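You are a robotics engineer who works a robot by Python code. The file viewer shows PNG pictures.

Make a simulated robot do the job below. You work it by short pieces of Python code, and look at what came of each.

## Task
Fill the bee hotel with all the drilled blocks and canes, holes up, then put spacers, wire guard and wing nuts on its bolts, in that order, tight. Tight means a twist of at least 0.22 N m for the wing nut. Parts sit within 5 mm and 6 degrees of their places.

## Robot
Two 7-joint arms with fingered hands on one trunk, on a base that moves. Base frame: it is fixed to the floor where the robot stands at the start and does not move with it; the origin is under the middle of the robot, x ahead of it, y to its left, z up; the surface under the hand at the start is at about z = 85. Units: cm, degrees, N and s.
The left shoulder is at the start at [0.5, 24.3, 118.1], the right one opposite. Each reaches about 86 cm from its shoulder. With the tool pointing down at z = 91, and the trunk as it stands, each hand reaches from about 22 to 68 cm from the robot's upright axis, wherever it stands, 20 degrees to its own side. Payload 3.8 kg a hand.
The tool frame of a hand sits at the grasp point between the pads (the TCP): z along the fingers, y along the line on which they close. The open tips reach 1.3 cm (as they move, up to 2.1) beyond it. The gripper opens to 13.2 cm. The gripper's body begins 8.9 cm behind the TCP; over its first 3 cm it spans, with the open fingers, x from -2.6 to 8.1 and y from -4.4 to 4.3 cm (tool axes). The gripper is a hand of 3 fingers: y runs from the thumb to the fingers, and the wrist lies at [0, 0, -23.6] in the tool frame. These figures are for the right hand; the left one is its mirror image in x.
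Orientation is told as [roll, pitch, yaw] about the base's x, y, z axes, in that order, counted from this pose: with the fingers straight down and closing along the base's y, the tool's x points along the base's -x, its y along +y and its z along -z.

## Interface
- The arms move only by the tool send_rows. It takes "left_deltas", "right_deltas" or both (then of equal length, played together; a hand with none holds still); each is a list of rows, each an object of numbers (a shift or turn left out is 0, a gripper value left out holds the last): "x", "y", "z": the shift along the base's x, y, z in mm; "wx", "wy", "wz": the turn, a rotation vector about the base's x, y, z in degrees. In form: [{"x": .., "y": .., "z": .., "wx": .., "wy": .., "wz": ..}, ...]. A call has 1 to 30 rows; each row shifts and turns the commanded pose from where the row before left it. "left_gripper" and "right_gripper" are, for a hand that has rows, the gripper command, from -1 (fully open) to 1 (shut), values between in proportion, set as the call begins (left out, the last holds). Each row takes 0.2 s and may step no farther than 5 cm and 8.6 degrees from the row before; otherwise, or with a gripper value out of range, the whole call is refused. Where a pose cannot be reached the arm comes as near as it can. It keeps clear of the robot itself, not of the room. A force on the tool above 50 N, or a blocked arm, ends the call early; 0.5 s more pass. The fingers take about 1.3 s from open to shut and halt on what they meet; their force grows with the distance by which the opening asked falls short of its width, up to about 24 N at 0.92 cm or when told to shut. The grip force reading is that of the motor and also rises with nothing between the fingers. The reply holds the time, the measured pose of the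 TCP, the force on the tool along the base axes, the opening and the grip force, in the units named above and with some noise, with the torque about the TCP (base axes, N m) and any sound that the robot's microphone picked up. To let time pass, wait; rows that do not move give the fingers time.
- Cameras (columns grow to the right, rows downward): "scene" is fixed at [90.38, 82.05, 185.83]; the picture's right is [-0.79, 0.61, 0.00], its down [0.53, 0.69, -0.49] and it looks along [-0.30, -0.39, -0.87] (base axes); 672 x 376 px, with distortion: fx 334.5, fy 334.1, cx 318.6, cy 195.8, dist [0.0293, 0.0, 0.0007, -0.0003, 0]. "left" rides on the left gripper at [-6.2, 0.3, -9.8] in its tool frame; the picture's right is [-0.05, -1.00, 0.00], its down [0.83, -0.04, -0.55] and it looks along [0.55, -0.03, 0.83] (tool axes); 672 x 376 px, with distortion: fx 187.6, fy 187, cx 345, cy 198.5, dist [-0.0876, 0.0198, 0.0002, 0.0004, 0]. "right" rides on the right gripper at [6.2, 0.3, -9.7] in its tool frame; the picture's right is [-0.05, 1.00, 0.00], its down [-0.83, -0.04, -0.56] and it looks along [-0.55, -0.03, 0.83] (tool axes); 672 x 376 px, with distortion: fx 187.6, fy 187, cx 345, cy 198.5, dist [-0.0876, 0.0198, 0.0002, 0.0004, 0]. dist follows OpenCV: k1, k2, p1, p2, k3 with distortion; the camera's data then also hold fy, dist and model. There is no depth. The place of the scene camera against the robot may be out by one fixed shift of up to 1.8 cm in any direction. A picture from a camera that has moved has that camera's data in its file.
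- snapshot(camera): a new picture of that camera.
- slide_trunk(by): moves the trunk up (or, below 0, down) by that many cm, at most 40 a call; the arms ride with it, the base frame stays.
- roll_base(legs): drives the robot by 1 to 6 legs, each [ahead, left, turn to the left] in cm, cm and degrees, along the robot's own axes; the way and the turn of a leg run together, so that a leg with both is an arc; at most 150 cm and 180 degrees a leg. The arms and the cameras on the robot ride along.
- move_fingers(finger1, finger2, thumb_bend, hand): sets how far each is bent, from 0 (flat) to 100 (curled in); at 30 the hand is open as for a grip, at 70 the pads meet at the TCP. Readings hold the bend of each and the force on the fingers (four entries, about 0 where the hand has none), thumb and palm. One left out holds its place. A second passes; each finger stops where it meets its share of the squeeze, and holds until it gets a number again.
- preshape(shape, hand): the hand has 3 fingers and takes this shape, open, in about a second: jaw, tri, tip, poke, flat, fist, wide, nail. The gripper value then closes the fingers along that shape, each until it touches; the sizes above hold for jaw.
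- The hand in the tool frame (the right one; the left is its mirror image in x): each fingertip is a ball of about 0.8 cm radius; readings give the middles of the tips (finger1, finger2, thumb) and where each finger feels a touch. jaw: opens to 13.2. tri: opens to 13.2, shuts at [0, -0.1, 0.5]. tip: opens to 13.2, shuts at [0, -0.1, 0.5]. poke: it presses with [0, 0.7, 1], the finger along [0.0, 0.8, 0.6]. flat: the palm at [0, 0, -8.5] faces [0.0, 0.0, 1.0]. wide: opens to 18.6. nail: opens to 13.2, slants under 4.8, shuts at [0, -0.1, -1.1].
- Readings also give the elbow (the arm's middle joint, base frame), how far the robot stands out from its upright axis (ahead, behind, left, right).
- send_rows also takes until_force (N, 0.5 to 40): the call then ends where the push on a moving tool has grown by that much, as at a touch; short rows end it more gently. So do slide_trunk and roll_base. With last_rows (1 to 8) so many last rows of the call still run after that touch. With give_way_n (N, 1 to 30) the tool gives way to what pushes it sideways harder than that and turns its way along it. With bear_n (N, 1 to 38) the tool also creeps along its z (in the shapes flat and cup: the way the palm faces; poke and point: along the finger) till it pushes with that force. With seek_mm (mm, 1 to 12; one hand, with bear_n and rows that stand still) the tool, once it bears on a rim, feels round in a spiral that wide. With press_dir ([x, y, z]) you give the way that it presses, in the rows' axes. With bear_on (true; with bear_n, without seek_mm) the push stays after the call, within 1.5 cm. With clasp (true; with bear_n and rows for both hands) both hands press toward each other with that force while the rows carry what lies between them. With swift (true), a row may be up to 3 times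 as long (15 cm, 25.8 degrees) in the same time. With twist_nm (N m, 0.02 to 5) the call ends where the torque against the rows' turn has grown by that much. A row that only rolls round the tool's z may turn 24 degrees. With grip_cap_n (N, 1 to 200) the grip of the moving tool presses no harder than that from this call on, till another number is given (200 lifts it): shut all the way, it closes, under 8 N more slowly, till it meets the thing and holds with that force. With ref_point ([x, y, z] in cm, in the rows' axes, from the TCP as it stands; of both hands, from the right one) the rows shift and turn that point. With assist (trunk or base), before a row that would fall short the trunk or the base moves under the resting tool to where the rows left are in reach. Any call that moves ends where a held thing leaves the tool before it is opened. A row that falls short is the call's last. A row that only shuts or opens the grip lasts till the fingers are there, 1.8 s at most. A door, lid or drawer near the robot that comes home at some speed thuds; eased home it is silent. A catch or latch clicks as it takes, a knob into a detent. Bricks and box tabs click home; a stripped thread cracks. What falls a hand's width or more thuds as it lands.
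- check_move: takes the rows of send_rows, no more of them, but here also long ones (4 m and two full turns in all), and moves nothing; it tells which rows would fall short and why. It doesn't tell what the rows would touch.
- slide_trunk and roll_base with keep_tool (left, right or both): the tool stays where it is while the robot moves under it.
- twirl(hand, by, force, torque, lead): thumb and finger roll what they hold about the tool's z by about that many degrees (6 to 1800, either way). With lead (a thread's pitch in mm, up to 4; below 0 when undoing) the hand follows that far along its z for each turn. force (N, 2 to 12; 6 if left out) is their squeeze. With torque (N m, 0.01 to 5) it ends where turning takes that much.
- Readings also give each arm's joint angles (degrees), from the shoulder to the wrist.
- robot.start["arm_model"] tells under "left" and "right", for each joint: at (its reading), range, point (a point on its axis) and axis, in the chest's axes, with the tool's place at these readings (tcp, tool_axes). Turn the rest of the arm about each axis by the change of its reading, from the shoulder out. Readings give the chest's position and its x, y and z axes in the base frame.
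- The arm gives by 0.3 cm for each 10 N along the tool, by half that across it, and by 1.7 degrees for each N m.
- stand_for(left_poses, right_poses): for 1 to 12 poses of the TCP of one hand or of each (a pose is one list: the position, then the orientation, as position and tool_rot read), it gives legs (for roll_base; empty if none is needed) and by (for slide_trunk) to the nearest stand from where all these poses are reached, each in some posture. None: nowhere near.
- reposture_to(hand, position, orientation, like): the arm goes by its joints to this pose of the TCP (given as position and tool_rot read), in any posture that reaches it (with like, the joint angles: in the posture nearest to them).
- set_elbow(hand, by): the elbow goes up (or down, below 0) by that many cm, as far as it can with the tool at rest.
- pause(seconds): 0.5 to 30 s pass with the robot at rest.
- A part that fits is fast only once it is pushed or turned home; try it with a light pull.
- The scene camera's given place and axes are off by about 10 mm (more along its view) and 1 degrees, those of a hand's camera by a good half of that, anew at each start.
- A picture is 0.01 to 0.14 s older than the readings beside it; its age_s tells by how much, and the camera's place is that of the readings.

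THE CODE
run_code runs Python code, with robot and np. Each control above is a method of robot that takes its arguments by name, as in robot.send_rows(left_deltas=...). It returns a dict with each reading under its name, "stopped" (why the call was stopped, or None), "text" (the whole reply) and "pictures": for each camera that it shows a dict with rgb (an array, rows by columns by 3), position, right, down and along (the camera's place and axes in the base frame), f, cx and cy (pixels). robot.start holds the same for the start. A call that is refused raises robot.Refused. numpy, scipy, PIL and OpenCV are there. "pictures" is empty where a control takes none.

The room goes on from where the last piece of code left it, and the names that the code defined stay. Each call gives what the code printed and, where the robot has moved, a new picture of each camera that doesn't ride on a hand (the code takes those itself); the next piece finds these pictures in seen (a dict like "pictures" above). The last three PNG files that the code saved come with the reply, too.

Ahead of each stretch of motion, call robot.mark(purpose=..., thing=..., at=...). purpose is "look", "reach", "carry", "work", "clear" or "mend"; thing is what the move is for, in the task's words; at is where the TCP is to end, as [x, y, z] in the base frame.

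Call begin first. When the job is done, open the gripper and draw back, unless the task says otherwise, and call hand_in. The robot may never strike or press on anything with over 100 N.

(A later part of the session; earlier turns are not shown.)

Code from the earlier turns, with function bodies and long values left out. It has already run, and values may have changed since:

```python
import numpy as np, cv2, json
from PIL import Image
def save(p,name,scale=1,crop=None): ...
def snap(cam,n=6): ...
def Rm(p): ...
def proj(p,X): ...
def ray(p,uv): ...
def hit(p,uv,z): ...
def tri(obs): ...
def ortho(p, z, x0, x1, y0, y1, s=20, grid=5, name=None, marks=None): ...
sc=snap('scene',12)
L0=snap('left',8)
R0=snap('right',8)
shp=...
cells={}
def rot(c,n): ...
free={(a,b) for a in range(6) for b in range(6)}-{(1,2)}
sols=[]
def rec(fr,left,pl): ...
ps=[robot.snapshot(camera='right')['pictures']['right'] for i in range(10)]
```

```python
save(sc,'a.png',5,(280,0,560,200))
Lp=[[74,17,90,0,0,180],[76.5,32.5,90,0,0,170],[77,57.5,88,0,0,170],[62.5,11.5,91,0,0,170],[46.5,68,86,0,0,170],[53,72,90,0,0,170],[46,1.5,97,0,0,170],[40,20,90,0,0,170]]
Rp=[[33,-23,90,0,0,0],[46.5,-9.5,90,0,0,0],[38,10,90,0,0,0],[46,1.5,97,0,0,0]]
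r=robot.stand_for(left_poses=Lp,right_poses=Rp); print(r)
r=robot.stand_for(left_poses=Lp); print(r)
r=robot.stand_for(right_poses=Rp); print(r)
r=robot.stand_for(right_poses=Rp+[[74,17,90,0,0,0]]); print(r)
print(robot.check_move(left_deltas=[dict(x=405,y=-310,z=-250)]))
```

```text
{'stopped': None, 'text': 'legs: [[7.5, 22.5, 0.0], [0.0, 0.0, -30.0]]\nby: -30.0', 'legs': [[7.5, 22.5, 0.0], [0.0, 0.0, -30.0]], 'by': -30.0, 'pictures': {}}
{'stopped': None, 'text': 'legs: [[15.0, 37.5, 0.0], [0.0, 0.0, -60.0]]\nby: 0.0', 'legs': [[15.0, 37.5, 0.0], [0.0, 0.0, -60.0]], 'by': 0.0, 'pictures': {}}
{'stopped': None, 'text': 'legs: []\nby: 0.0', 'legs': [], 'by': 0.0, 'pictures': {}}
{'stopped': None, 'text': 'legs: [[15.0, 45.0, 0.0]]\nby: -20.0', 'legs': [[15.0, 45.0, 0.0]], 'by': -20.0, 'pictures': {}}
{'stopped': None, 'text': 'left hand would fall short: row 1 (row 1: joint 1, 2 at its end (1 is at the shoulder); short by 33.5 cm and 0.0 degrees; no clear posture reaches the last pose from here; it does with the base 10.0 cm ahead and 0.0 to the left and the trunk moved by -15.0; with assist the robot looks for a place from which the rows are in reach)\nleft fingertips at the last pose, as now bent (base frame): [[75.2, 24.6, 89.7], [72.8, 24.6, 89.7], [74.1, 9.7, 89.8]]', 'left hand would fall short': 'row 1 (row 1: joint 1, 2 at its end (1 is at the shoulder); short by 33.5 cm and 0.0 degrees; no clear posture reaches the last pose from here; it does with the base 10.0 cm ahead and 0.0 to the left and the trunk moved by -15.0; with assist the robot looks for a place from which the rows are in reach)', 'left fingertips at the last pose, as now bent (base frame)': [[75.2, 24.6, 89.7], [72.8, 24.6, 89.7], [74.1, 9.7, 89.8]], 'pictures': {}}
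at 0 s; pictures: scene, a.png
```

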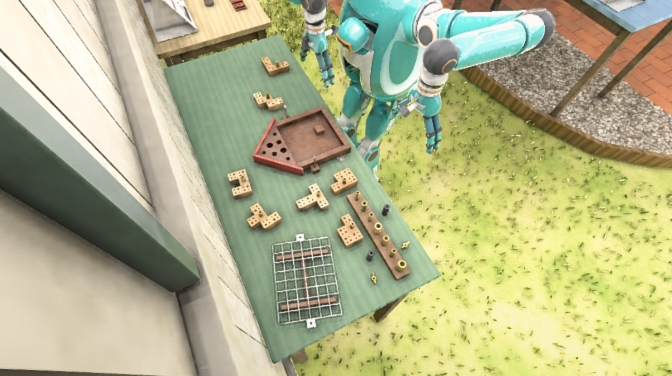

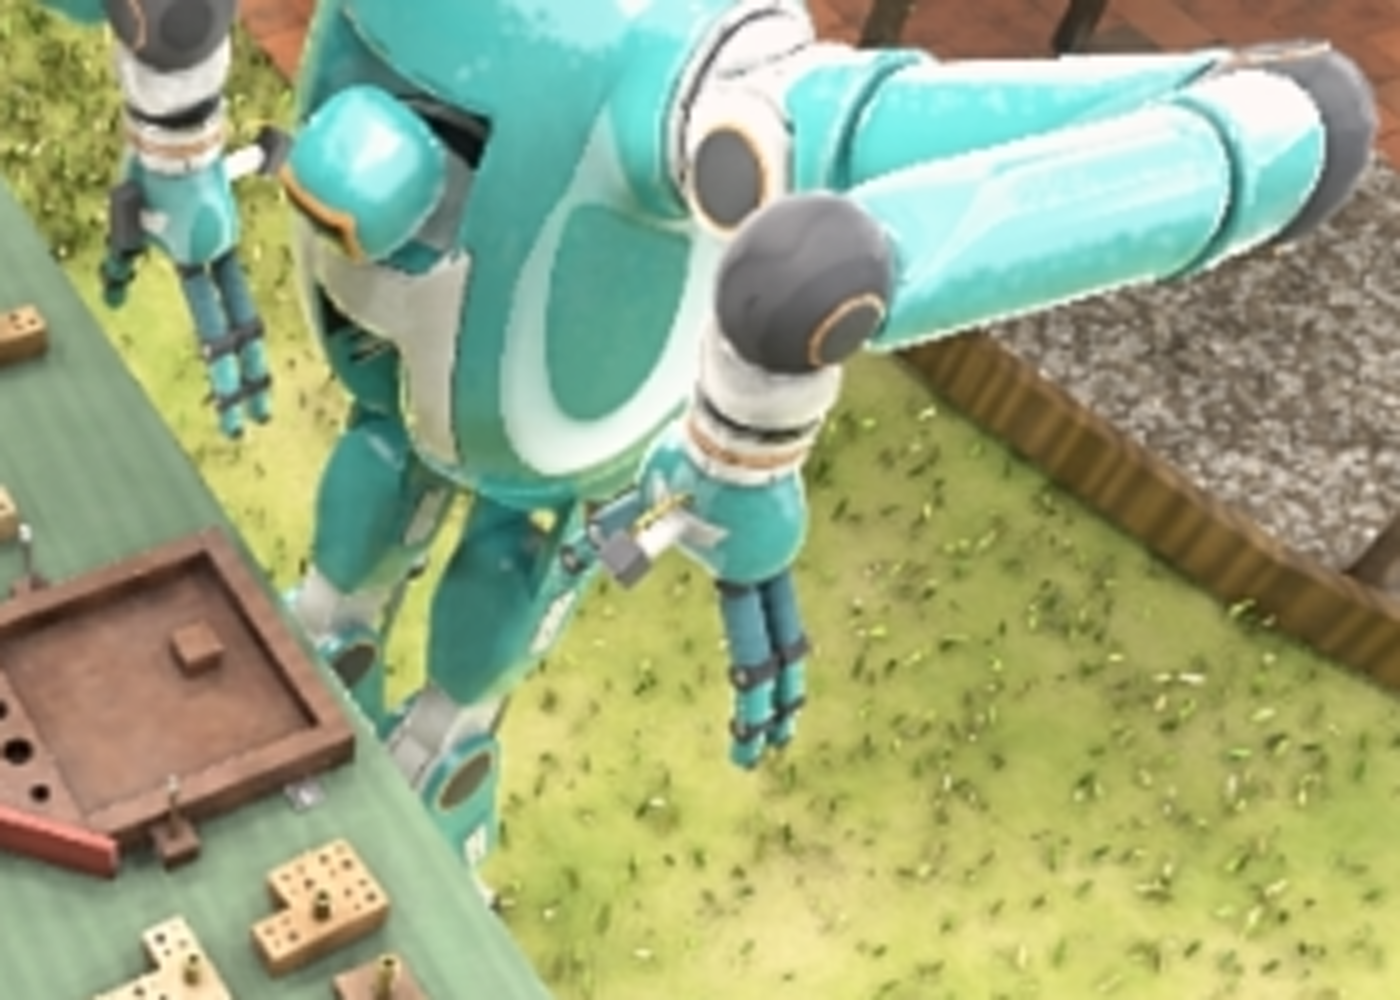

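```python
def hity(p,uv,y):
    v=ray(p,uv); t=(y-p['position'][1])/v[...,1]
    return p['position']+v*t[...,None]
for q in [(285,150),(295,230),(310,300),(330,380),(360,410),(325,470),(310,560),(285,600)]:
    uv=np.array([280+q[0]/5,q[1]/5]); print(q,hity(sc,uv,0).round(1),hity(sc,uv,-8).round(1))
for q in [(1250,498),(1150,490),(1100,440),(1030,424),(985,415),(950,360),(930,325)]:
    print(q,hity(L0,np.array(q)/2,0).round(1))
from scipy.spatial.transform import Rotation as Ro
from scipy.optimize import least_squares
AM=robot.start['arm_model']
def fk(hand,q,full=False):
    m=AM[hand]; R=np.eye(3); t=np.zeros(3); pts=[]
    for i in range(7):
        p=np.array(m['point'][i]); a=np.array(m['axis'][i]); a=a/np.linalg.norm(a)
        pts.append(R@p+t)
        Ri=Ro.from_rotvec(a*np.radians(q[i]-m['at'][i])).as_matrix()
        t=t+R@(p-Ri@p); R=R@Ri
    P=R@np.array(m['tcp'])+t; T=R@np.array(m['tool_axes']).T
    return (P,T,pts) if full else (P,T)
R00=np.array([[-1,0,0],[0,1,0],[0,0,-1.]]).T
def toolR(rpy): return Ro.from_euler('xyz',rpy,degrees=True).as_matrix()@R00
st=robot.start
Cp=np.array(st['chest position']); Ca=np.array(st['chest axes']).T
for h in ['left','right']:
    P,T=fk(h,st[h+'_joint angles']); print(Ca@P+Cp, st[h+'_position']); print((Ca@T).round(3))
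```

```text
(285, 150) [ 19.6   0.  111.3] [ 12.7  -8.  104.1]
(295, 230) [ 18.2   0.  104.4] [11.2 -8.  96.4]
(310, 300) [16.2  0.  97.3] [ 9.  -8.  88.7]
(330, 380) [13.3  0.  88. ] [ 5.8 -8.  78.5]
(360, 410) [ 9.4  0.  82.7] [ 1.5 -8.  72.6]
(325, 470) [12.9  0.  77.9] [ 5.4 -8.  67.3]
(310, 560) [13.8  0.  67.1] [ 6.3 -8.  55.5]
(285, 600) [16.6  0.  63.5] [ 9.4 -8.  51.6]
(1250, 498) [ 19.3   0.  105.7]
(1150, 490) [ 15.1   0.  101.3]
(1100, 440) [16.3  0.  94.8]
(1030, 424) [12.4  0.  86.7]
(985, 415) [ 8.6  0.  79.5]
(950, 360) [11.9  0.  67.1]
(930, 325) [14.9  0.  58.1]
[ 33.40968235  48.28342853 115.20525113] [33.54, 48.22, 115.06]
[[-1.    -0.     0.001]
 [-0.     1.     0.   ]
 [-0.001  0.    -1.   ]]
[ 36.41365712   6.88479918 109.14481693] [36.62, 6.77, 109.02]
[[-1.     0.002 -0.   ]
 [ 0.002  1.     0.001]
 [ 0.     0.001 -1.   ]]
at 0 s; pictures: none, as the robot has not moved
```

```python
def Rz(d): return Ro.from_euler('z',d,degrees=True).as_matrix()
def chest_for(x,y,h):
    R=Rz(h); return np.array([x,y,0])+R@(Cp-np.array([-0.17,-0.45,0])), R@Ca
def ik(hand,pos,yaw,ch,q0=None,w=0.01):
    cp,ca=ch; P=ca.T@(np.array(pos)-cp); T=ca.T@toolR([0,0,yaw])
    rg=np.array(AM[hand]['range']); 
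    if q0 is None: q0=np.array([60,70,-40,70,0,80 if hand=='left' else -80,0.])
    q0=np.clip(q0,rg[:,0]+1,rg[:,1]-1)
    def f(q):
        p,t=fk(hand,q); return np.r_[p-P,Ro.from_matrix(t@T.T).as_rotvec()*30,w*(q-q0)/10]
    s=least_squares(f,q0,bounds=(rg[:,0],rg[:,1]))
    return s.x,np.linalg.norm(s.fun[:3])
qL=np.array(st['left_joint angles']); qR=np.array(st['right_joint angles'])
for stand in [(14.5,20,-10.5),(14,16,-10.5),(15,24,-10.5),(15,24,-20)]:
    ch=chest_for(*stand); print(stand, 'a=',stand[0]*.983-stand[1]*.183)
    for n,p in dict(U=[74,17,90],F=[76.5,32.5,90],G=[77,57.5,88],gab=[62.5,11.5,92],nut=[46.5,68,86],cane=[53,72,90],boltR=[46,1.5,97],boltL=[51,27,97],P2=[41.5,19.5,90],T=[44.5,7,90]).items():
        q,e=ik('left',p,0,ch,qL); print('  L',n,q.round(0),round(e,2))
    for n,p in dict(V=[33,-23,90],W=[46.5,-9.5,90],Vp=[37,13,90],boltR=[46,1.5,97],gab=[62.5,11.5,92]).items():
        q,e=ik('right',p,0,ch,qR); print('  R',n,q.round(0),round(e,2))
```

```text
(14.5, 20, -10.5) a= 10.593499999999999
  L U [-66. 147.  67. 105. -73.  45. -28.] 18.25
  L F [-66. 147.  59.  93. -67.  48. -44.] 11.49
  L G [  60.   58.  -38.   53. -110.   92.  -78.] 0.0
  L gab [-66. 147.  73. 116. -77.  47. -14.] 17.02
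  L nut [ -5. 123. -36. 118. -71.  34. -71.] 0.0
  L cane [-24.  92.  17. 100. -88.  77. -76.] 0.0
  L boltR [-66. 147.  86. 131. -77.  49.   4.] 20.14
  L boltL [-66. 147.  77. 123. -76.  64.  -7.] 3.27
  L P2 [-66. 147.  72. 139. -87.  50.  10.] 9.8
  L T [-66. 147.  76. 135. -84.  45.   7.] 18.39
  R V [ 75. 110. -92. 136.  87. -61. -58.] 0.0
  R W [ 75.  73. -75. 123.  85. -78. -34.] 0.0
  R Vp [ 83.  35. -78. 134.  78. -89.  15.] 0.0
  R boltR [ 84.  58. -67. 126.  92. -90. -15.] 0.0
  R gab [ 91.  28. -76.  77.  88. -86. -33.] 0.0
(14, 16, -10.5) a= 10.834
  L U [-66. 147.  65. 102. -72.  46. -32.] 16.19
  L F [-66. 147.  56.  90. -64.  49. -49.] 10.14
  L G [  62.   58.  -38.   44. -110.   91.  -86.] 0.0
  L gab [-66. 147.  71. 114. -76.  49. -17.] 14.54
  L nut [ -5. 123. -40. 111. -63.  35. -84.] 0.0
  L cane [-24.  93.  16.  92. -85.  76. -84.] 0.0
  L boltR [-66. 147.  85. 131. -76.  52.   4.] 17.22
  L boltL [-66. 147.  75. 121. -75.  66. -10.] 0.96
  L P2 [-66. 147.  70. 139. -89.  52.  10.] 7.2
  L T [-66. 147.  75. 135. -84.  47.   6.] 15.56
  R V [ 75. 105. -89. 140.  84. -64. -47.] 0.0
  R W [ 77.  67. -75. 123.  84. -80. -28.] 0.0
  R Vp [ 86.  27. -79. 128.  79. -89.  17.] 0.0
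  R boltR [ 86.  51. -68. 123.  91. -91. -11.] 0.0
  R gab [ 93.  21. -76.  71.  88. -86. -32.] 0.0
(15, 24, -10.5) a= 10.353
  L U [-66. 147.  68. 107. -74.  43. -25.] 20.46
  L F [-66. 147.  61.  97. -69.  47. -39.] 13.04
  L G [  60.   56.  -38.   59. -111.   94.  -71.] 0.0
  L gab [-66. 147.  74. 118. -77.  46. -12.] 19.61
  L nut [ -6. 122. -32. 124. -81.  37. -58.] 0.0
  L cane [ -4. 118. -24. 108. -69.  51. -74.] 0.0
  L boltR [-66. 147.  86. 132. -77.  47.   5.] 23.15
  L boltL [-66. 147.  79. 125. -76.  62.  -5.] 5.68
  L P2 [-66. 147.  74. 139. -86.  49.  11.] 12.48
  L T [-66. 147.  77. 135. -83.  44.   7.] 21.31
  R V [ 76. 113. -95. 130.  90. -60. -68.] 0.0
  R W [ 74.  79. -76. 122.  87. -76. -41.] 0.0
  R Vp [ 80.  43. -77. 139.  78. -89.  11.] 0.0
  R boltR [ 82.  65. -67. 127.  93. -89. -21.] 0.0
  R gab [ 89.  34. -75.  82.  88. -86. -35.] 0.0
(15, 24, -20) a= 10.353
  L U [-66. 147.  64. 102. -72.  47. -23.] 14.9
  L F [-66. 147.  55.  91. -64.  50. -39.] 7.64
  L G [  44.   70.  -29.   72. -104.   92.  -65.] 0.0
  L gab [-66. 147.  71. 114. -76.  49.  -8.] 14.65
  L nut [ -5. 134. -53. 129. -70.  16. -67.] 0.0
  L cane [  7. 132. -56. 115. -51.  33. -88.] 0.0
  L boltR [-66. 147.  85. 129. -76.  50.  11.] 19.23
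  L boltL [-66. 147.  77. 125. -76.  65.   4.] 1.92
  L P2 [-66. 147.  72. 139. -88.  50.  20.] 9.52
  L T [-66. 147.  75. 133. -83.  46.  14.] 17.65
  R V [ 74.  98. -84. 124.  90. -66. -68.] 0.0
  R W [ 77.  65. -74. 113.  86. -80. -46.] 0.0
  R Vp [ 84.  36. -79. 132.  79. -88.   3.] 0.0
  R boltR [ 85.  54. -68. 119.  91. -91. -27.] 0.0
  R gab [ 93.  21. -76.  70.  88. -86. -43.] 0.0
at 0 s; pictures: none, as the robot has not moved
```

```python
qLg=np.array([85,40,-70,100,-88,88,0.])
for stand in [(14.5,20,-10.5),(15,24,-10.5),(15.5,27,-10.5)]:
    ch=chest_for(*stand); print(stand, 'a=',stand[0]*.983-stand[1]*.183)
    for n,p in dict(U=[74,17,90],F=[76.5,32.5,90],G=[77,57.5,88],gab=[62.5,11.5,92],nut=[46.5,68,86],cane=[53,72,90],cane1=[48,46,90],boltR=[46,1.5,97],boltL=[51,27,97],P2=[41.5,19.5,90],T=[44.5,7,90],P1pick=[47.5,38.5,90]).items():
        q,e=ik('left',p,0,ch,qLg); print('  L',n,q.round(0),round(e,2))
print(ik('left',[47.5,38.5,90],30,ch,qLg))
print(ik('right',[47.5,-8.5,90],30,ch,qR),ik('right',[47.5,-8.5,90],0,ch,qR))
```

```text
(14.5, 20, -10.5) a= 10.593499999999999
  L U [ 89.  24. -74.  47. -93.  85. -39.] 0.0
  L F [ 83.  45. -72.  60. -92.  84. -47.] 0.0
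  L G [ 72.  64. -69.  54. -88.  80. -76.] 0.0
  L gab [ 90.  27. -74.  77. -94.  87. -12.] 0.0
  L nut [ 65. 118. -98. 119. -86.  47. -67.] 0.0
  L cane [ 68. 114. -92. 104. -75.  58. -79.] 0.0
  L cane1 [ 68.  94. -77. 139. -97.  70. -18.] 0.0
  L boltR [ 98.  13. -72.  89. -90.  91.  16.] 0.0
  L boltL [ 84.  58. -67. 125. -88.  90.   5.] 0.0
  L P2 [  81.   37.  -75.  129. -101.   90.   28.] 0.0
  L T [ 89.  19. -76. 102. -98.  88.  21.] 0.0
  L P1pick [ 70.  79. -73. 139. -99.  78.  -3.] 0.0
(15, 24, -10.5) a= 10.353
  L U [ 92.  16. -74.  37. -92.  85. -40.] 0.0
  L F [ 84.  40. -73.  58. -92.  84. -44.] 0.0
  L G [ 72.  64. -70.  60. -88.  80. -69.] 0.0
  L gab [ 92.  20. -74.  69. -93.  87. -12.] 0.0
  L nut [ 64. 116. -95. 126. -92.  49. -56.] 0.0
  L cane [ 68. 113. -91. 111. -79.  58. -70.] 0.0
  L cane1 [ 69.  87. -74. 140. -98.  75.  -9.] 0.0
  L boltR [101.   6. -72.  79. -90.  91.  13.] 0.0
  L boltL [ 86.  51. -68. 121. -89.  91.   9.] 0.0
  L P2 [  83.   30.  -76.  123. -101.   90.   30.] 0.0
  L T [ 91.  12. -77.  94. -98.  87.  20.] 0.0
  L P1pick [  72.   70.  -72.  138. -100.   82.    4.] 0.0
(15.5, 27, -10.5) a= 10.2955
  L U [ 94.   8. -74.  25. -92.  84. -44.] 0.0
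  L F [ 86.  36. -73.  57. -92.  84. -42.] 0.0
  L G [ 73.  63. -70.  64. -89.  80. -64.] 0.0
  L gab [ 94.  15. -74.  63. -93.  87. -13.] 0.0
  L nut [ 63. 115. -93. 131. -96.  50. -48.] 0.0
  L cane [ 69. 113. -89. 116. -82.  59. -64.] 0.0
  L cane1 [ 70.  80. -73. 140. -99.  78.  -3.] 0.0
  L boltR [103.   0. -72.  70. -90.  90.  11.] 0.0
  L boltL [ 88.  45. -69. 118. -89.  91.  12.] 0.0
  L P2 [  85.   25.  -76.  118. -100.   90.   30.] 0.0
  L T [ 93.   7. -77.  87. -97.  87.  18.] 0.0
  L P1pick [  74.   64.  -73.  136. -100.   84.    9.] 0.0
(array([  71.84538089,   63.25388889,  -70.46294754,  136.46577661,
       -100.53362778,   85.8882958 ,   38.80034142]), np.float64(0.00015246841320314437))
(array([ 74.05780524,  80.89437312, -76.52107845, 119.251497  ,
        87.72086467, -74.6246065 , -75.35573716]), np.float64(0.00023182876937751155)) (array([ 73.73284221,  80.85728448, -76.11003743, 119.24868021,
        87.65244099, -74.80231234, -45.36433936]), np.float64(0.00019769090391732677))
at 0 s; pictures: none, as the robot has not moved
```

```python
robot.mark(purpose='reach',thing='drilled blocks',at=[51.8,20.4,109])
r=robot.roll_base(legs=[[12.7,21.6,-10.5]]); print(r['text'])
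sc1=snap('scene',12); L1=snap('left',8); R1=snap('right',8)
save(L1,'l.png',2); save(R1,'r.png',2)
```

```text
clock: 2.9
left_position: [56.43, 61.82, 115.15]
left_tool_rot: [0.0, 0.1, -10.3]
left_force: [0.0, -1.2, -1.1]
left_moment: [-0.01, -0.01, 0.0]
left_width: 13.21
left_gripper_force: 0.1
left_shape: jaw
left_bend: [30.0, 30.0, 30.0]
left_finger forces: [0.1, 0.0, 0.0, 0.0, 0.0, 0.0]
left_fingertips: [[-1.18, 7.4, 0.51], [1.24, 7.31, 0.51], [0.03, -7.5, 0.33]]
left_joint angles: [9.7, 119.8, 7.3, 96.5, -59.3, 95.4, -77.8]
left_elbow: [28.23, 70.72, 134.36]
right_position: [51.93, 20.43, 109.04]
right_tool_rot: [0.0, 0.0, -10.7]
right_force: [1.7, -0.1, -0.5]
right_moment: [-0.01, 0.0, -0.01]
right_width: 13.2
right_gripper_force: 0.0
right_shape: jaw
right_bend: [30.0, 30.0, 30.0]
right_finger forces: [0.0, 0.0, 0.1, 0.1, 0.1, 0.0]
right_fingertips: [[1.23, 7.35, 0.51], [-1.22, 7.37, 0.44], [-0.08, -7.52, 0.46]]
right_joint angles: [106.4, 25.6, -63.7, 92.1, 101.7, -99.8, 0.9]
right_elbow: [43.96, -7.96, 127.32]
trunk travel left (down, up): [-48.2, 0.0]
robot x, y, heading: [14.7, 20.47, -10.4]
stands out: [42.5, 28.0, 59.1, 31.0]
chest position: [12.94, 20.66, 118.33]
chest axes: [[0.976, -0.1805, -0.1214], [0.1818, 0.9833, -0.0002], [0.1194, -0.0219, 0.9926]]
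at 3 s; pictures: scene, l.png, r.png
```

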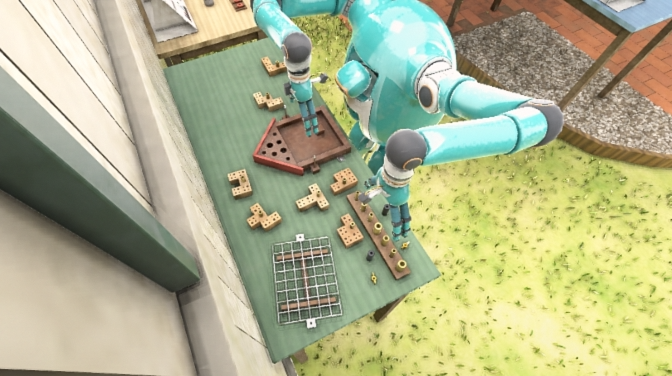

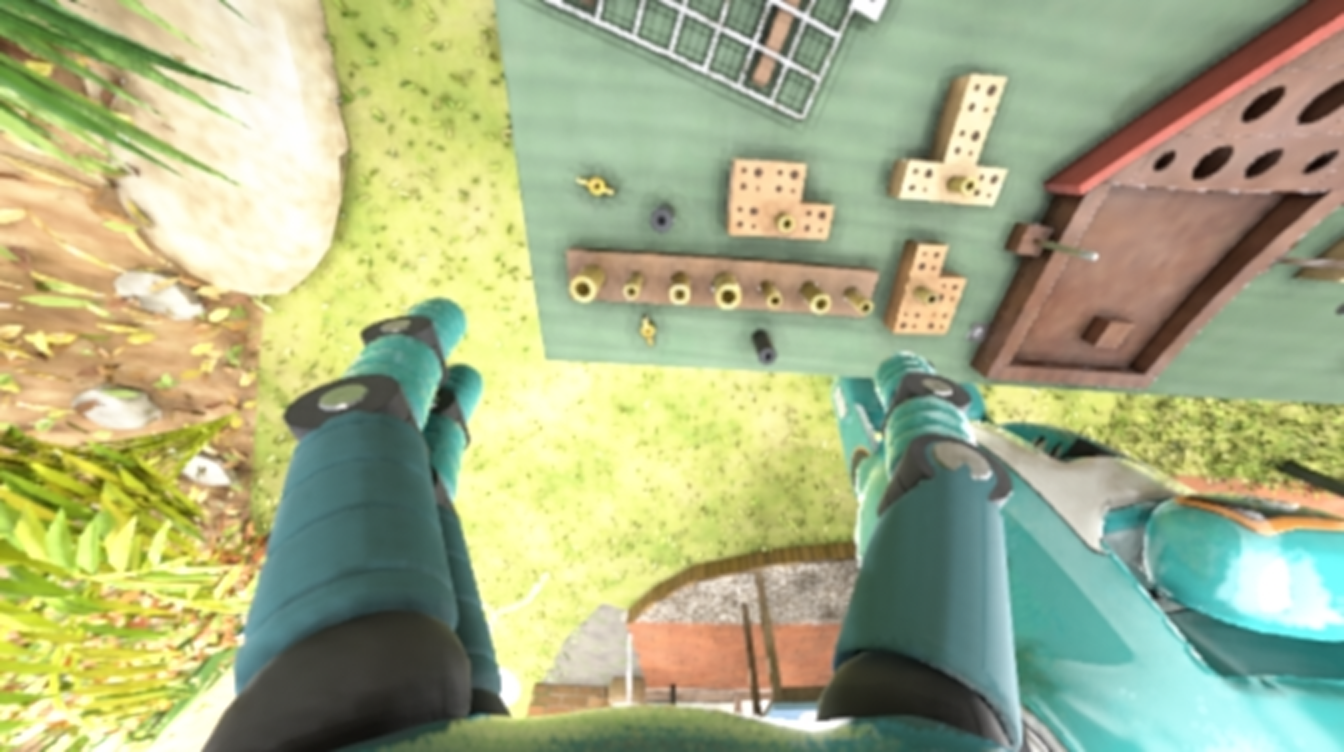

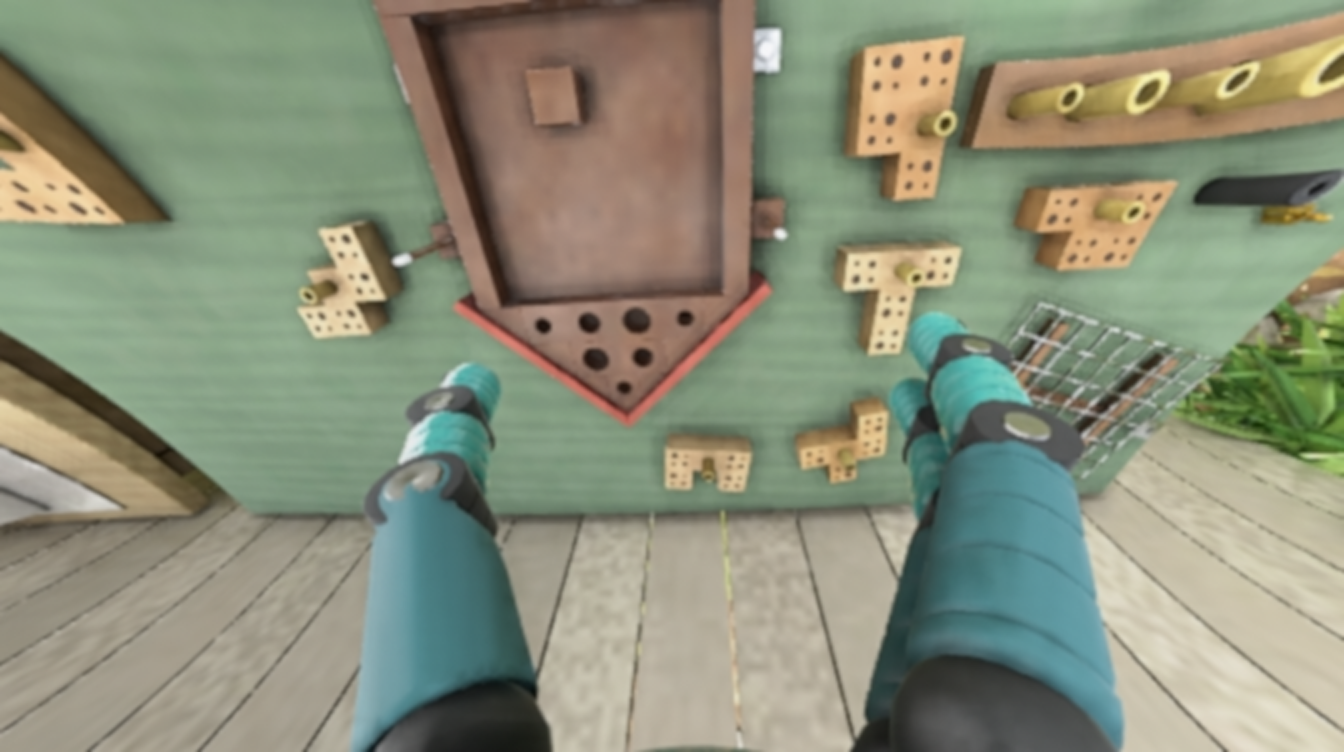

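```python
def zoom(p,box,s,name,pts=None,lines=None,step=10):
    x0,y0,x1,y1=[int(round(v)) for v in box]; x0=max(x0,0);y0=max(y0,0)
    im=cv2.resize(p['rgb'][y0:y1,x0:x1],None,fx=s,fy=s,interpolation=cv2.INTER_CUBIC).copy()
    T=lambda q:(np.asarray(q,float)-[x0,y0]+.5)*s-.5
    if step:
        for u in range(-(-x0//step)*step,x1,step):
            c=int(T([u,0])[0]); cv2.line(im,(c,0),(c,6),(255,255,0),1)
            if u%(2*step)==0: cv2.putText(im,str(u),(c-12,18),0,.4,(255,255,0),1)
        for v in range(-(-y0//step)*step,y1,step):
            c=int(T([0,v])[1]); cv2.line(im,(0,c),(6,c),(255,255,0),1)
            if v%(2*step)==0: cv2.putText(im,str(v),(8,c+4),0,.4,(255,255,0),1)
    if pts is not None:
        for q in pts:
            cv2.circle(im,tuple(np.round(T(q)*16).astype(int).tolist()),24,(255,0,0),-1,cv2.LINE_AA,4)
    if lines is not None:
        for l in lines:
            cv2.polylines(im,[np.round(T(l)*16).astype(np.int32)],False,(255,0,0),1,cv2.LINE_AA,4)
    if name: Image.fromarray(im).save(name)
    return im
zoom(R1,(400,0,672,260),5,'a.png'); zoom(L1,(270,20,600,200),4,'b.png'); zoom(R1,(130,0,420,260),5,'c.png');
```

```text
at 3 s; pictures: a.png, b.png, c.png
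```

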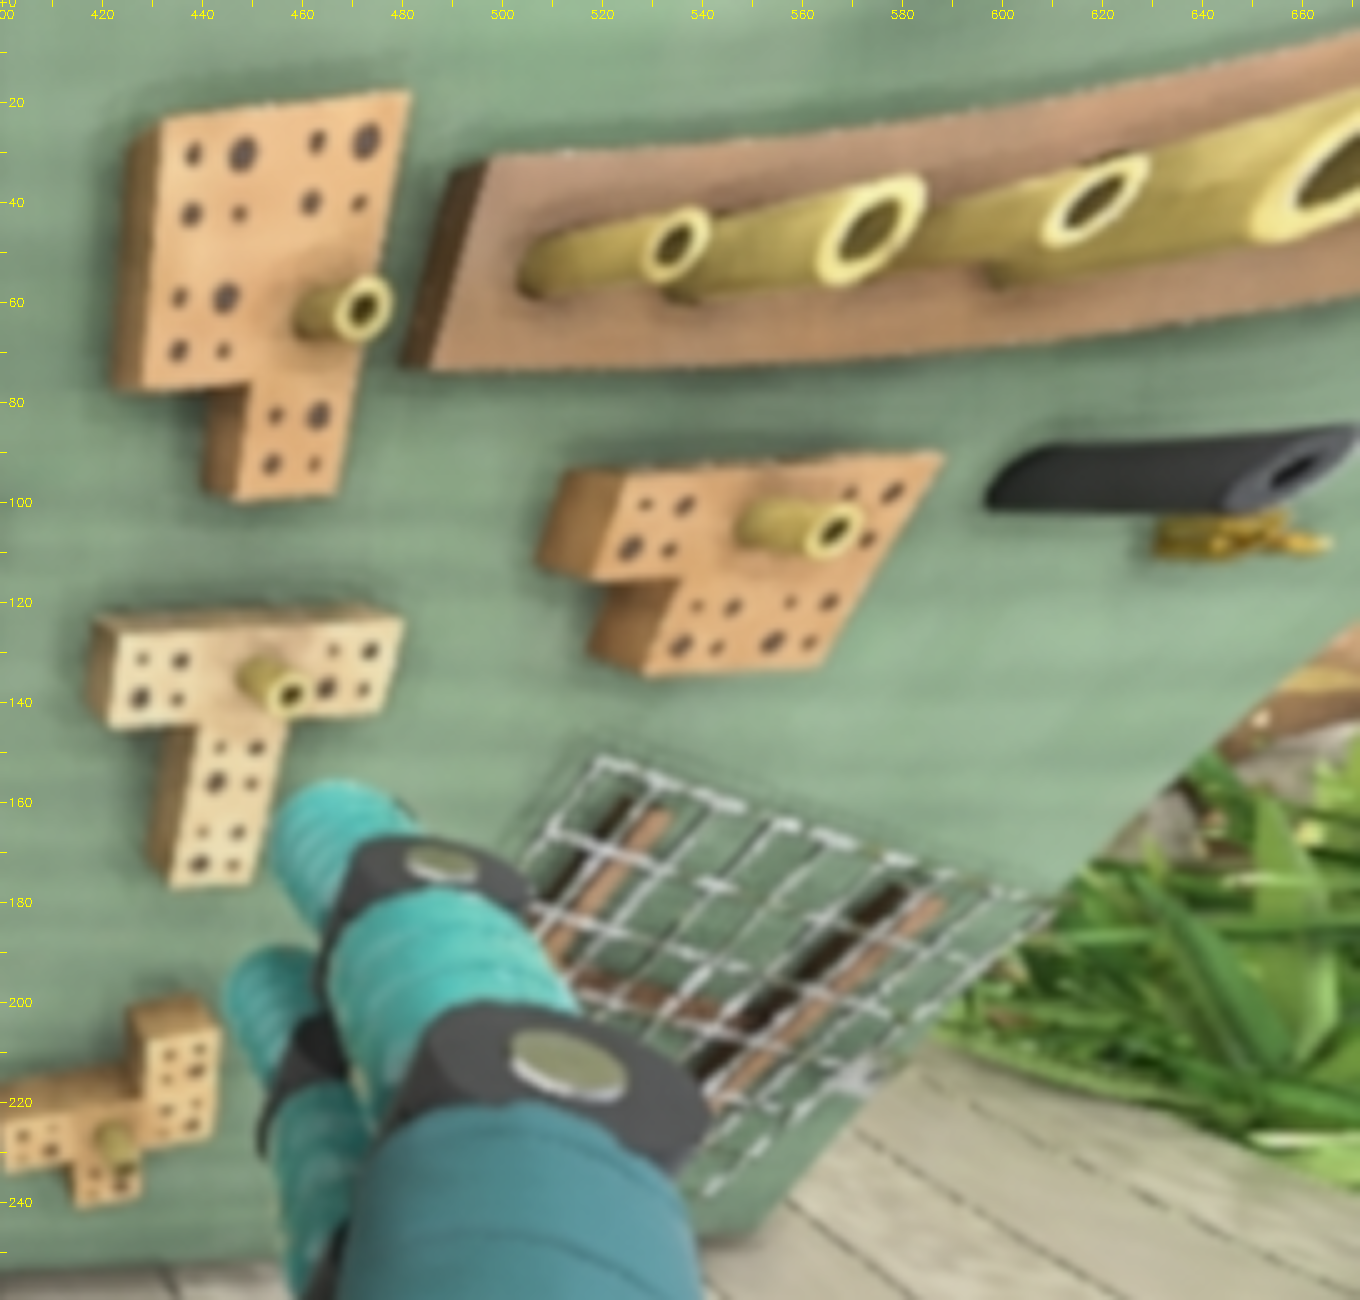

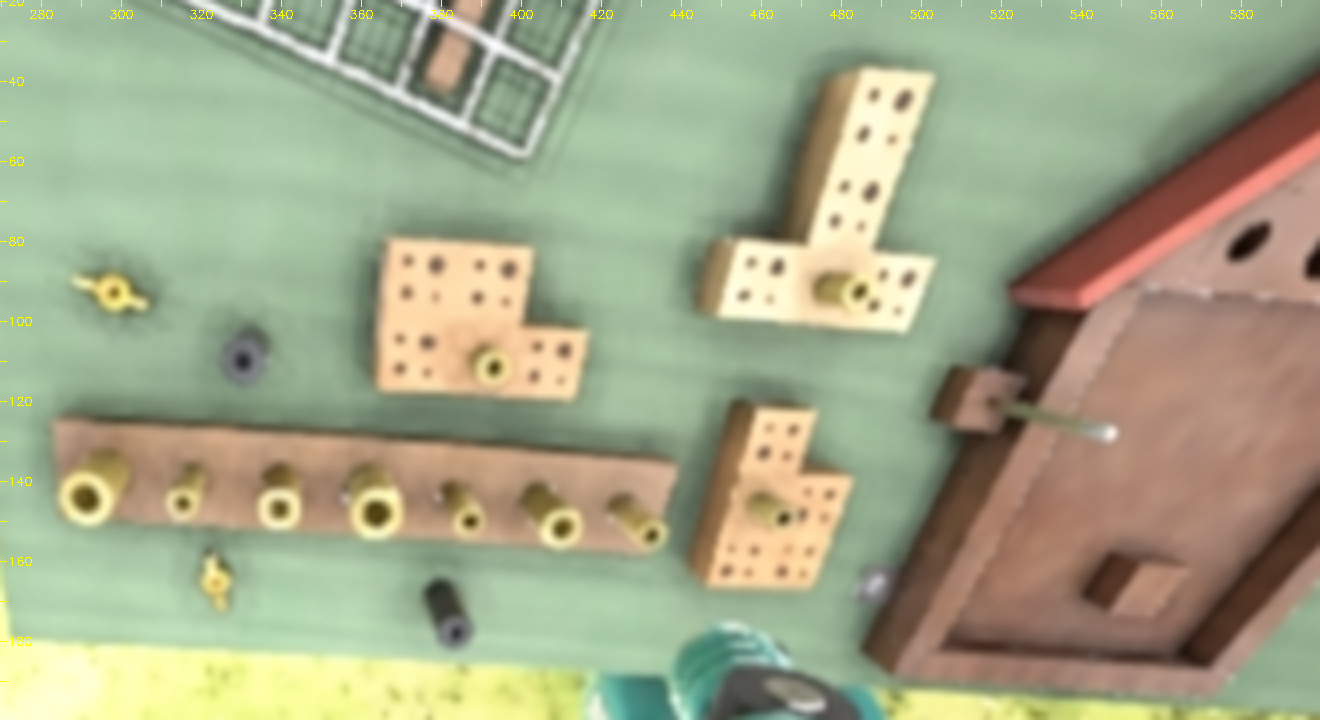

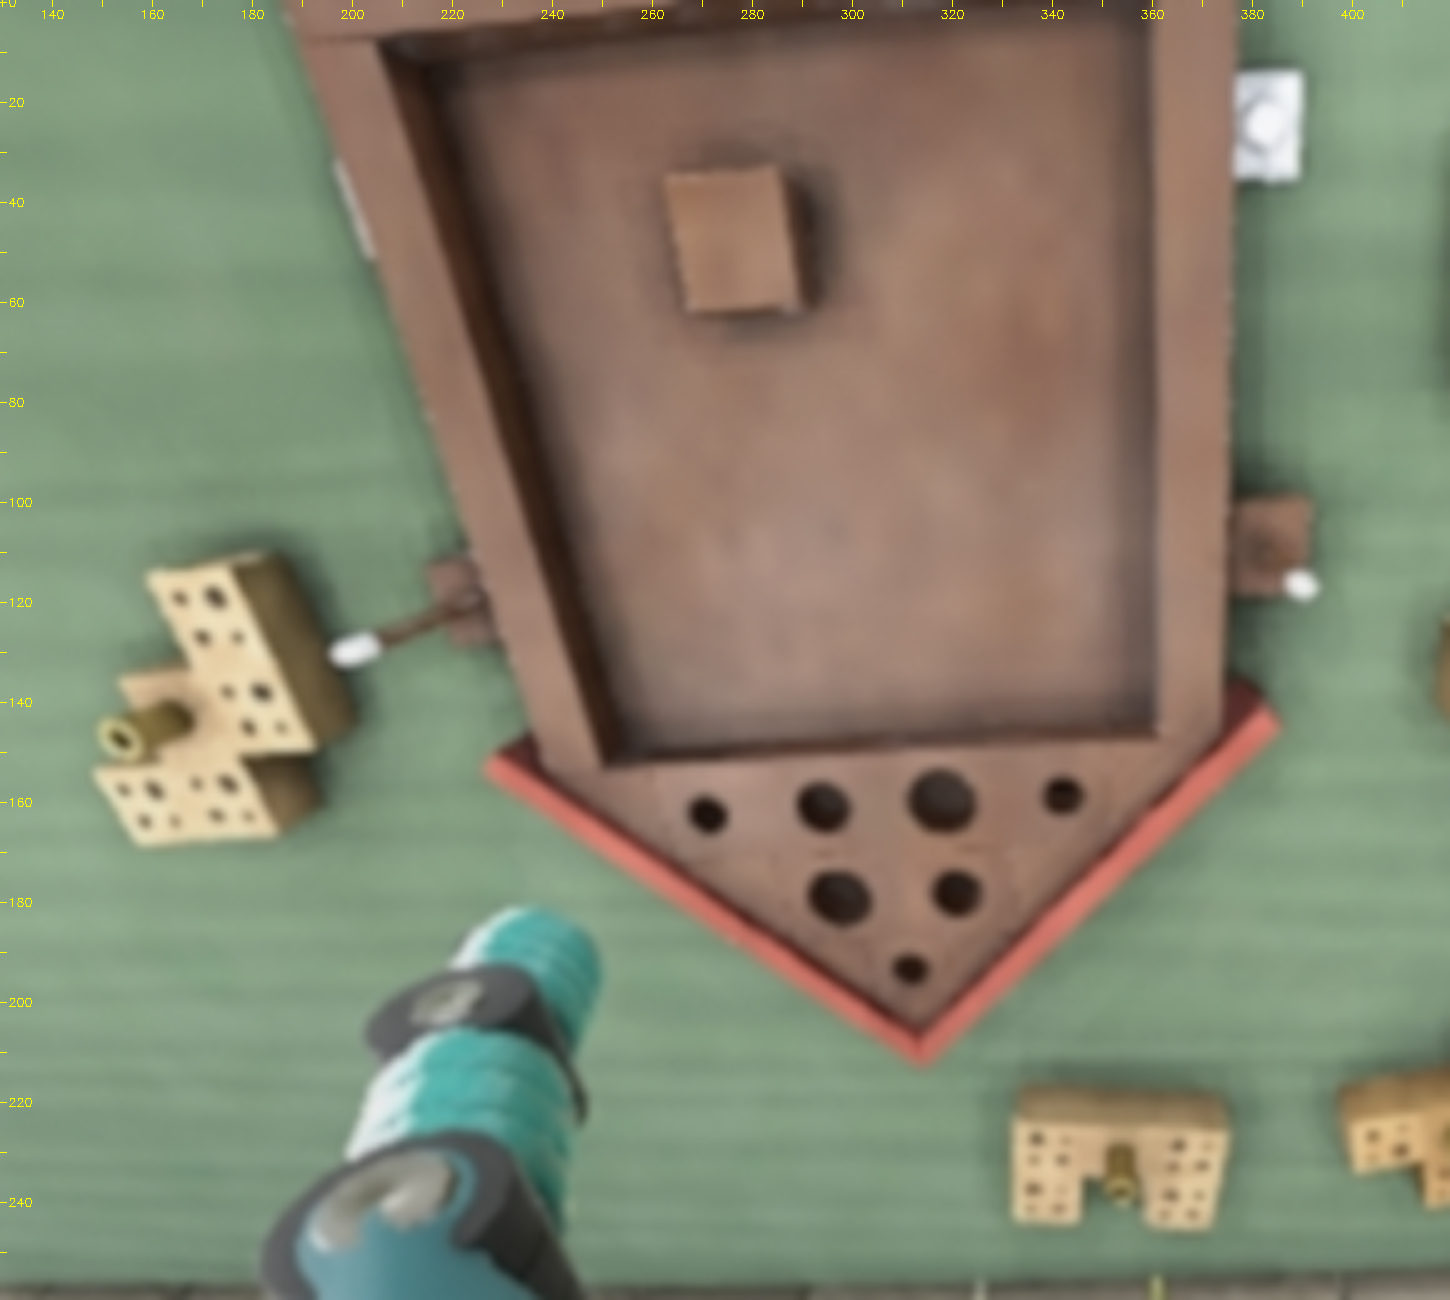

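```python
from scipy import ndimage as ndi
def gray(p):
    if 'g' not in p: p['g']=p['rgb'].astype(float).mean(2)
    return p['g']
def blob(p,uv,rad,sign=-1):
    g=gray(p); uv=np.array(uv,float)
    for it in range(4):
        d=np.arange(-rad,rad+.01,.25); U,V=np.meshgrid(d,d); m=np.hypot(U,V)<=rad
        val=sign*ndi.map_coordinates(g,[uv[1]+V,uv[0]+U],order=1,mode='nearest')
        hi=val[m].max(); lo=np.percentile(val[m],25); w=np.clip(val-(lo+.45*(hi-lo)),0,None)*m
        lab,n=ndi.label(w>0)
        if n==0: break
        cen=np.array(ndi.center_of_mass(w,lab,range(1,n+1))); mid=(len(d)-1)/2
        k=np.argmin(np.hypot(*(cen-mid).T)); uv=uv+(cen[k][::-1]-mid)*.25
    return uv
views={'sc':(sc,'scene'),'L0':(L0,'left'),'L1':(L1,'left'),'R0':(R0,'right'),'R1':(R1,'right')}
OBS=[]
def add(v,x0,y0,s,d,rad=None):
    for k,q in d.items():
        uv=np.array([x0,y0])+(np.array(q[:2])+.5)/s-.5
        r=q[2] if len(q)>2 else rad
        if r: uv2=blob(views[v][0],uv,r); 
        else: uv2=uv
        if np.linalg.norm(uv2-uv)>1.5: print('moved',v,k,(uv2-uv).round(1)); 
        OBS.append((v,k,uv2,0.3 if r else 0.8))
add('R1',400,0,5,dict(sP1=(364,308,4),sP2=(833,530,4),sT=(290,694),c0=(677,244,5),c1=(872,230,9),c2=(1096,201,7),spB=(1297,466,5),P1a=(243,154,4.5),P1b=(367,142,4.5),P1d=(318,415,4),Ta=(200,863),Tb=(216,781),Tc=(140,697),Td=(370,651),P2a=(630,548),P2b=(680,645),P2c=(773,642)),3.2)
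add('R1',130,0,5,dict(g0=(1063,795,6),g1=(941,801,9),g2=(823,807,7),g3=(707,814,6),g4=(956,893,7),g5=(839,898,9),g6=(910,969,5),sW=(121,739,3),sU=(1121,1186,2),bR=(345,652,0),bL=(1303,586,0),kNR=(378,41,0),kFR=(605,768,0),kFL=(1159,738,0),apex=(922,1066,0)))
add('L1',270,20,4,dict(sT=(859,292),sP2=(493,367),sP1=(783,516,2.5),c0=(651,535,2.5),c1=(561,528,3.5),c2=(470,521,2.5),c3=(376,513,4.5),c4=(280,510,3.5),c5=(183,503,2.5),c6=(87,498,4.5),spB=(243,361),spA=(454,632,2.5),nA=(215,582,1.7),nB=(113,292,1.7),g0=(1249,242,8),bL=(1108,432,0),Ta=(903,100,4),Tb=(870,192),Tc=(908,278),Td=(777,267),P2a=(564,350),P2b=(508,269),P2c=(436,264),P1a=(781,571,2.3),P1b=(726,570,2.3),P1d=(763,452,2.5)),3)
add('L1',0,0,2,dict(g1=(1212,162,13),g2=(1264,163,12),g4=(1263,103,14)))
add('R0',0,0,2,dict(g0=(809,444,4.5),g1=(772,440,7),g2=(733,436,6),g3=(694,432,4.5),g4=(765,465,5.5),g5=(727,461,7),g6=(739,483,4),sV=(284,243,3),kNR=(689,208,0),kNL=(925,250,0),kFR=(664,413,0),kFL=(848,431,0),apex=(737,509,0),sP1=(1040,362,2.5),c0=(1117,367,2.2),c1=(1160,373,3),c3=(1245,384,5),bR=(626,392,0)))
add('L0',0,0,2,dict(sP1=(833,42,3),c0=(738,24,3),c1=(677,5,0),spA=(607,97,3),nA=(461,58,2),P1a=(837,115,3),P1b=(802,109,3),P1d=(826,4,0),kNL=(937,201,0)))
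add('sc',190,30,4,dict(g0=(392,514,3),g1=(373,481,4.5),g2=(355,448,3.5),g3=(339,415,3),g4=(337,495,3.5),g5=(319,460,4.5),g6=(296,490,3),bR=(380,303,0),bL=(499,503,0),sV=(351,128,0),sW=(311,255,0),sU=(212,589,0),kNR=(524,322,0),kNL=(616,459,0),kFR=(350,386,0)))
add('sc',260,170,8,dict(sP1=(678,72,0),sT=(471,176,0),sP2=(740,432,1.6),c0=(783,181,1.5),c1=(834,266,2.2),c2=(890,355,1.6),c3=(946,447,2.8),c4=(1009,544,2.2),c5=(1072,647,1.6),c6=(1138,749,3),spA=(1017,291,1.6),spB=(889,663,1.6),nA=(1162,601,1.2),nB=(912,867,1.2),Ta=(315,259),Tb=(382,227),Tc=(416,141),Td=(484,256),P2a=(676,386),P2b=(646,483),P2c=(685,549),P1d=(627,135),P1b=(755,75)),1.8)
def corr(p,c):
    q=dict(p); R=Rm(p); q['position']=p['position']+R.T@c[3:6]
    R2=Ro.from_rotvec(np.radians(c[:3])).as_matrix()@R
    q['right'],q['down'],q['along']=R2; return q
names=sorted({o[1] for o in OBS if sum(1 for x in OBS if x[1]==o[1])>1})
X0=np.array([tri([(views[v][0],uv) for v,k,uv,s in OBS if k==n])[0] for n in names])
cams=['left','right','scene']
def res(x):
    C={c:x[6*i:6*i+6] for i,c in enumerate(cams)}; X=x[18:].reshape(-1,3)
    P={v:corr(p,C[c]) for v,(p,c) in views.items()}
    r=[(proj(P[v],X[names.index(k)])-uv)/s for v,k,uv,s in OBS if k in names]
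    return np.r_[np.ravel(r),x[:12]/np.array([.5,.5,.5,.4,.4,.4]*2),x[12:18]/np.array([1,1,1,1.5,1.5,1.5])]
s=least_squares(res,np.r_[np.zeros(18),X0.ravel()],loss='soft_l1')
CAL={c:s.x[6*i:6*i+6] for i,c in enumerate(cams)}; PT=dict(zip(names,s.x[18:].reshape(-1,3)))
sd=np.sqrt(np.diag(np.linalg.inv(s.jac.T@s.jac)))
for i,c in enumerate(cams): print(c,CAL[c].round(2),sd[6*i:6*i+6].round(2))
rr=s.fun[:-18].reshape(-1,2); oo=[o for o in OBS if o[1] in names]
for n in names: print(n,PT[n].round(2),[(o[0],(r*o[3]).round(1).tolist()) for o,r in zip(oo,rr) if o[1]==n])
```

```text
moved R1 sU [-0.7  1.4]
moved L0 P1b [-0.8 -2.4]
left [-0.16 -0.1  -0.06  0.01  0.4  -0.06] [0.28 0.27 0.21 0.31 0.46 0.31]
right [ 0.37  0.29 -0.26 -0.01 -0.01  0.47] [0.28 0.25 0.2  0.26 0.29 0.44]
scene [ 0.22  0.5   0.33 -0.53 -0.45 -1.61] [0.32 0.39 0.25 0.79 0.65 0.54]
P1a [43.83 36.34 87.32] [('R1', [0.0, -0.1]), ('L1', [-0.1, -0.1]), ('L0', [0.1, -0.1])]
P1b [44.24 39.55 87.35] [('R1', [-0.0, -0.1]), ('L1', [0.1, -0.1]), ('L0', [0.1, -0.1]), ('sc', [0.2, 0.2])]
P1d [50.63 38.7  87.4 ] [('R1', [0.0, 0.1]), ('L1', [-0.1, 0.0]), ('L0', [0.8, 0.4]), ('sc', [0.1, -0.0])]
P2a [56.54 49.2  87.5 ] [('R1', [-0.0, 0.0]), ('L1', [0.0, 0.1]), ('sc', [-0.0, 0.1])]
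P2b [60.24 51.81 87.55] [('R1', [0.0, 0.0]), ('L1', [-0.0, 0.1]), ('sc', [-0.1, -0.0])]
P2c [60.79 55.   87.57] [('R1', [0.0, -0.1]), ('L1', [0.0, 0.0]), ('sc', [-0.2, 0.0])]
Ta [64.97 35.34 87.48] [('R1', [-0.0, 0.0]), ('L1', [-0.1, -0.0]), ('sc', [0.0, -0.1])]
Tb [61.78 35.86 87.46] [('R1', [-0.0, -0.0]), ('L1', [0.0, -0.0]), ('sc', [0.1, 0.0])]
Tc [58.12 33.21 87.42] [('R1', [0.0, 0.0]), ('L1', [-0.1, 0.1]), ('sc', [-0.2, -0.1])]
Td [59.25 40.3  88.76] [('R1', [-0.1, 9.4]), ('L1', [-0.1, 0.2]), ('sc', [1.2, -0.0])]
apex [67.15 10.32 89.06] [('R1', [0.3, -0.7]), ('R0', [-0.4, 0.8])]
bL [51.81 26.39 93.19] [('R1', [0.0, -0.0]), ('L1', [0.0, 0.1]), ('sc', [-0.2, 0.2])]
bR [46.84  0.81 93.  ] [('R1', [-0.1, 0.0]), ('R0', [0.1, -0.0]), ('sc', [-0.1, 0.1])]
c0 [48.15 45.51 90.62] [('R1', [0.1, -0.0]), ('L1', [-0.1, -0.0]), ('R0', [-0.1, -0.1]), ('L0', [0.2, -0.0]), ('sc', [0.2, 0.1])]
c1 [49.02 49.94 90.68] [('R1', [-0.1, -0.0]), ('L1', [-0.0, 0.1]), ('R0', [0.0, 0.1]), ('L0', [-0.5, -0.2]), ('sc', [0.0, -0.0])]
c2 [49.9  54.37 90.73] [('R1', [-0.0, 0.1]), ('L1', [-0.1, 0.1]), ('sc', [0.0, -0.1])]
c3 [50.89 58.72 90.72] [('L1', [0.1, -0.1]), ('R0', [0.1, -0.1]), ('sc', [-0.1, 0.1])]
c4 [51.65 63.2  90.67] [('L1', [-0.0, 0.0]), ('sc', [-0.0, 0.0])]
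c5 [52.51 67.65 90.63] [('L1', [-0.0, 0.0]), ('sc', [-0.1, 0.0])]
c6 [53.42 72.05 90.81] [('L1', [-0.0, 0.0]), ('sc', [-0.0, 0.0])]
g0 [57.98 18.35 87.88] [('R1', [-0.2, 0.1]), ('L1', [-0.0, -0.0]), ('R0', [0.3, -0.1]), ('sc', [-0.0, -0.0])]
g1 [57.17 14.19 87.84] [('R1', [-0.1, -0.7]), ('L1', [0.1, -0.3]), ('R0', [0.2, -0.1]), ('sc', [0.0, 0.1])]
g2 [56.38 10.05 87.81] [('R1', [-0.1, -0.2]), ('L1', [0.0, -0.3]), ('R0', [0.2, -0.2]), ('sc', [0.1, -0.1])]
g3 [55.64  5.87 87.68] [('R1', [-0.2, 0.1]), ('R0', [0.2, -0.1]), ('sc', [-0.0, 0.2])]
g4 [60.76 13.59 87.89] [('R1', [-0.1, 0.1]), ('L1', [-0.1, 0.0]), ('R0', [0.0, 0.2]), ('sc', [-0.1, -0.1])]
g5 [59.93  9.25 87.8 ] [('R1', [-0.0, 0.0]), ('R0', [-0.0, -0.0]), ('sc', [0.1, 0.0])]
g6 [63.54 10.82 87.83] [('R1', [-0.2, 0.1]), ('R0', [0.3, -0.1]), ('sc', [-0.1, 0.1])]
kFL [56.66 22.12 87.89] [('R1', [0.4, -0.7]), ('R0', [-0.7, 0.8])]
kFR [53.06  3.07 87.62] [('R1', [-0.3, -0.1]), ('R0', [0.5, -0.1]), ('sc', [-1.3, 0.2])]
kNL [37.93 25.49 87.85] [('R0', [0.1, -0.0]), ('L0', [-0.2, 0.0]), ('sc', [-0.7, -0.2])]
kNR [34.13  6.7  87.41] [('R1', [-0.0, 0.1]), ('R0', [0.1, -0.1]), ('sc', [0.1, -0.1])]
nA [46.44 67.81 86.15] [('L1', [-0.7, 0.1]), ('L0', [0.3, -0.1]), ('sc', [0.2, -0.1])]
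nB [61.53 69.71 85.76] [('L1', [-0.0, 0.0]), ('sc', [-0.1, 0.0])]
sP1 [47.94 38.43 89.74] [('R1', [-0.1, 0.1]), ('L1', [-0.1, 0.0]), ('R0', [0.4, -0.3]), ('L0', [0.1, -0.1]), ('sc', [-0.1, 0.3])]
sP2 [56.54 53.04 89.94] [('R1', [-0.0, 0.1]), ('L1', [-0.1, 0.1]), ('sc', [0.0, -0.1])]
sT [58.1  37.06 89.86] [('R1', [0.0, 0.0]), ('L1', [-0.0, 0.0]), ('sc', [-0.3, -0.2])]
sU [75.49 16.41 89.77] [('R1', [0.0, -0.0]), ('sc', [-0.7, -0.6])]
sV [ 33.57 -24.95  89.72] [('R0', [0.0, -0.0]), ('sc', [-0.2, -0.5])]
sW [ 47.19 -11.49  89.76] [('R1', [-0.0, 0.0]), ('sc', [0.0, 0.0])]
spA [43.46 55.06 89.77] [('L1', [-0.3, 0.2]), ('L0', [0.4, -0.1]), ('sc', [0.1, 0.1])]
spB [58.14 63.92 89.9 ] [('R1', [-0.0, 0.1]), ('L1', [-0.1, 0.3]), ('sc', [-0.0, -0.1])]
at 3 s; pictures: none, as the robot has not moved
```

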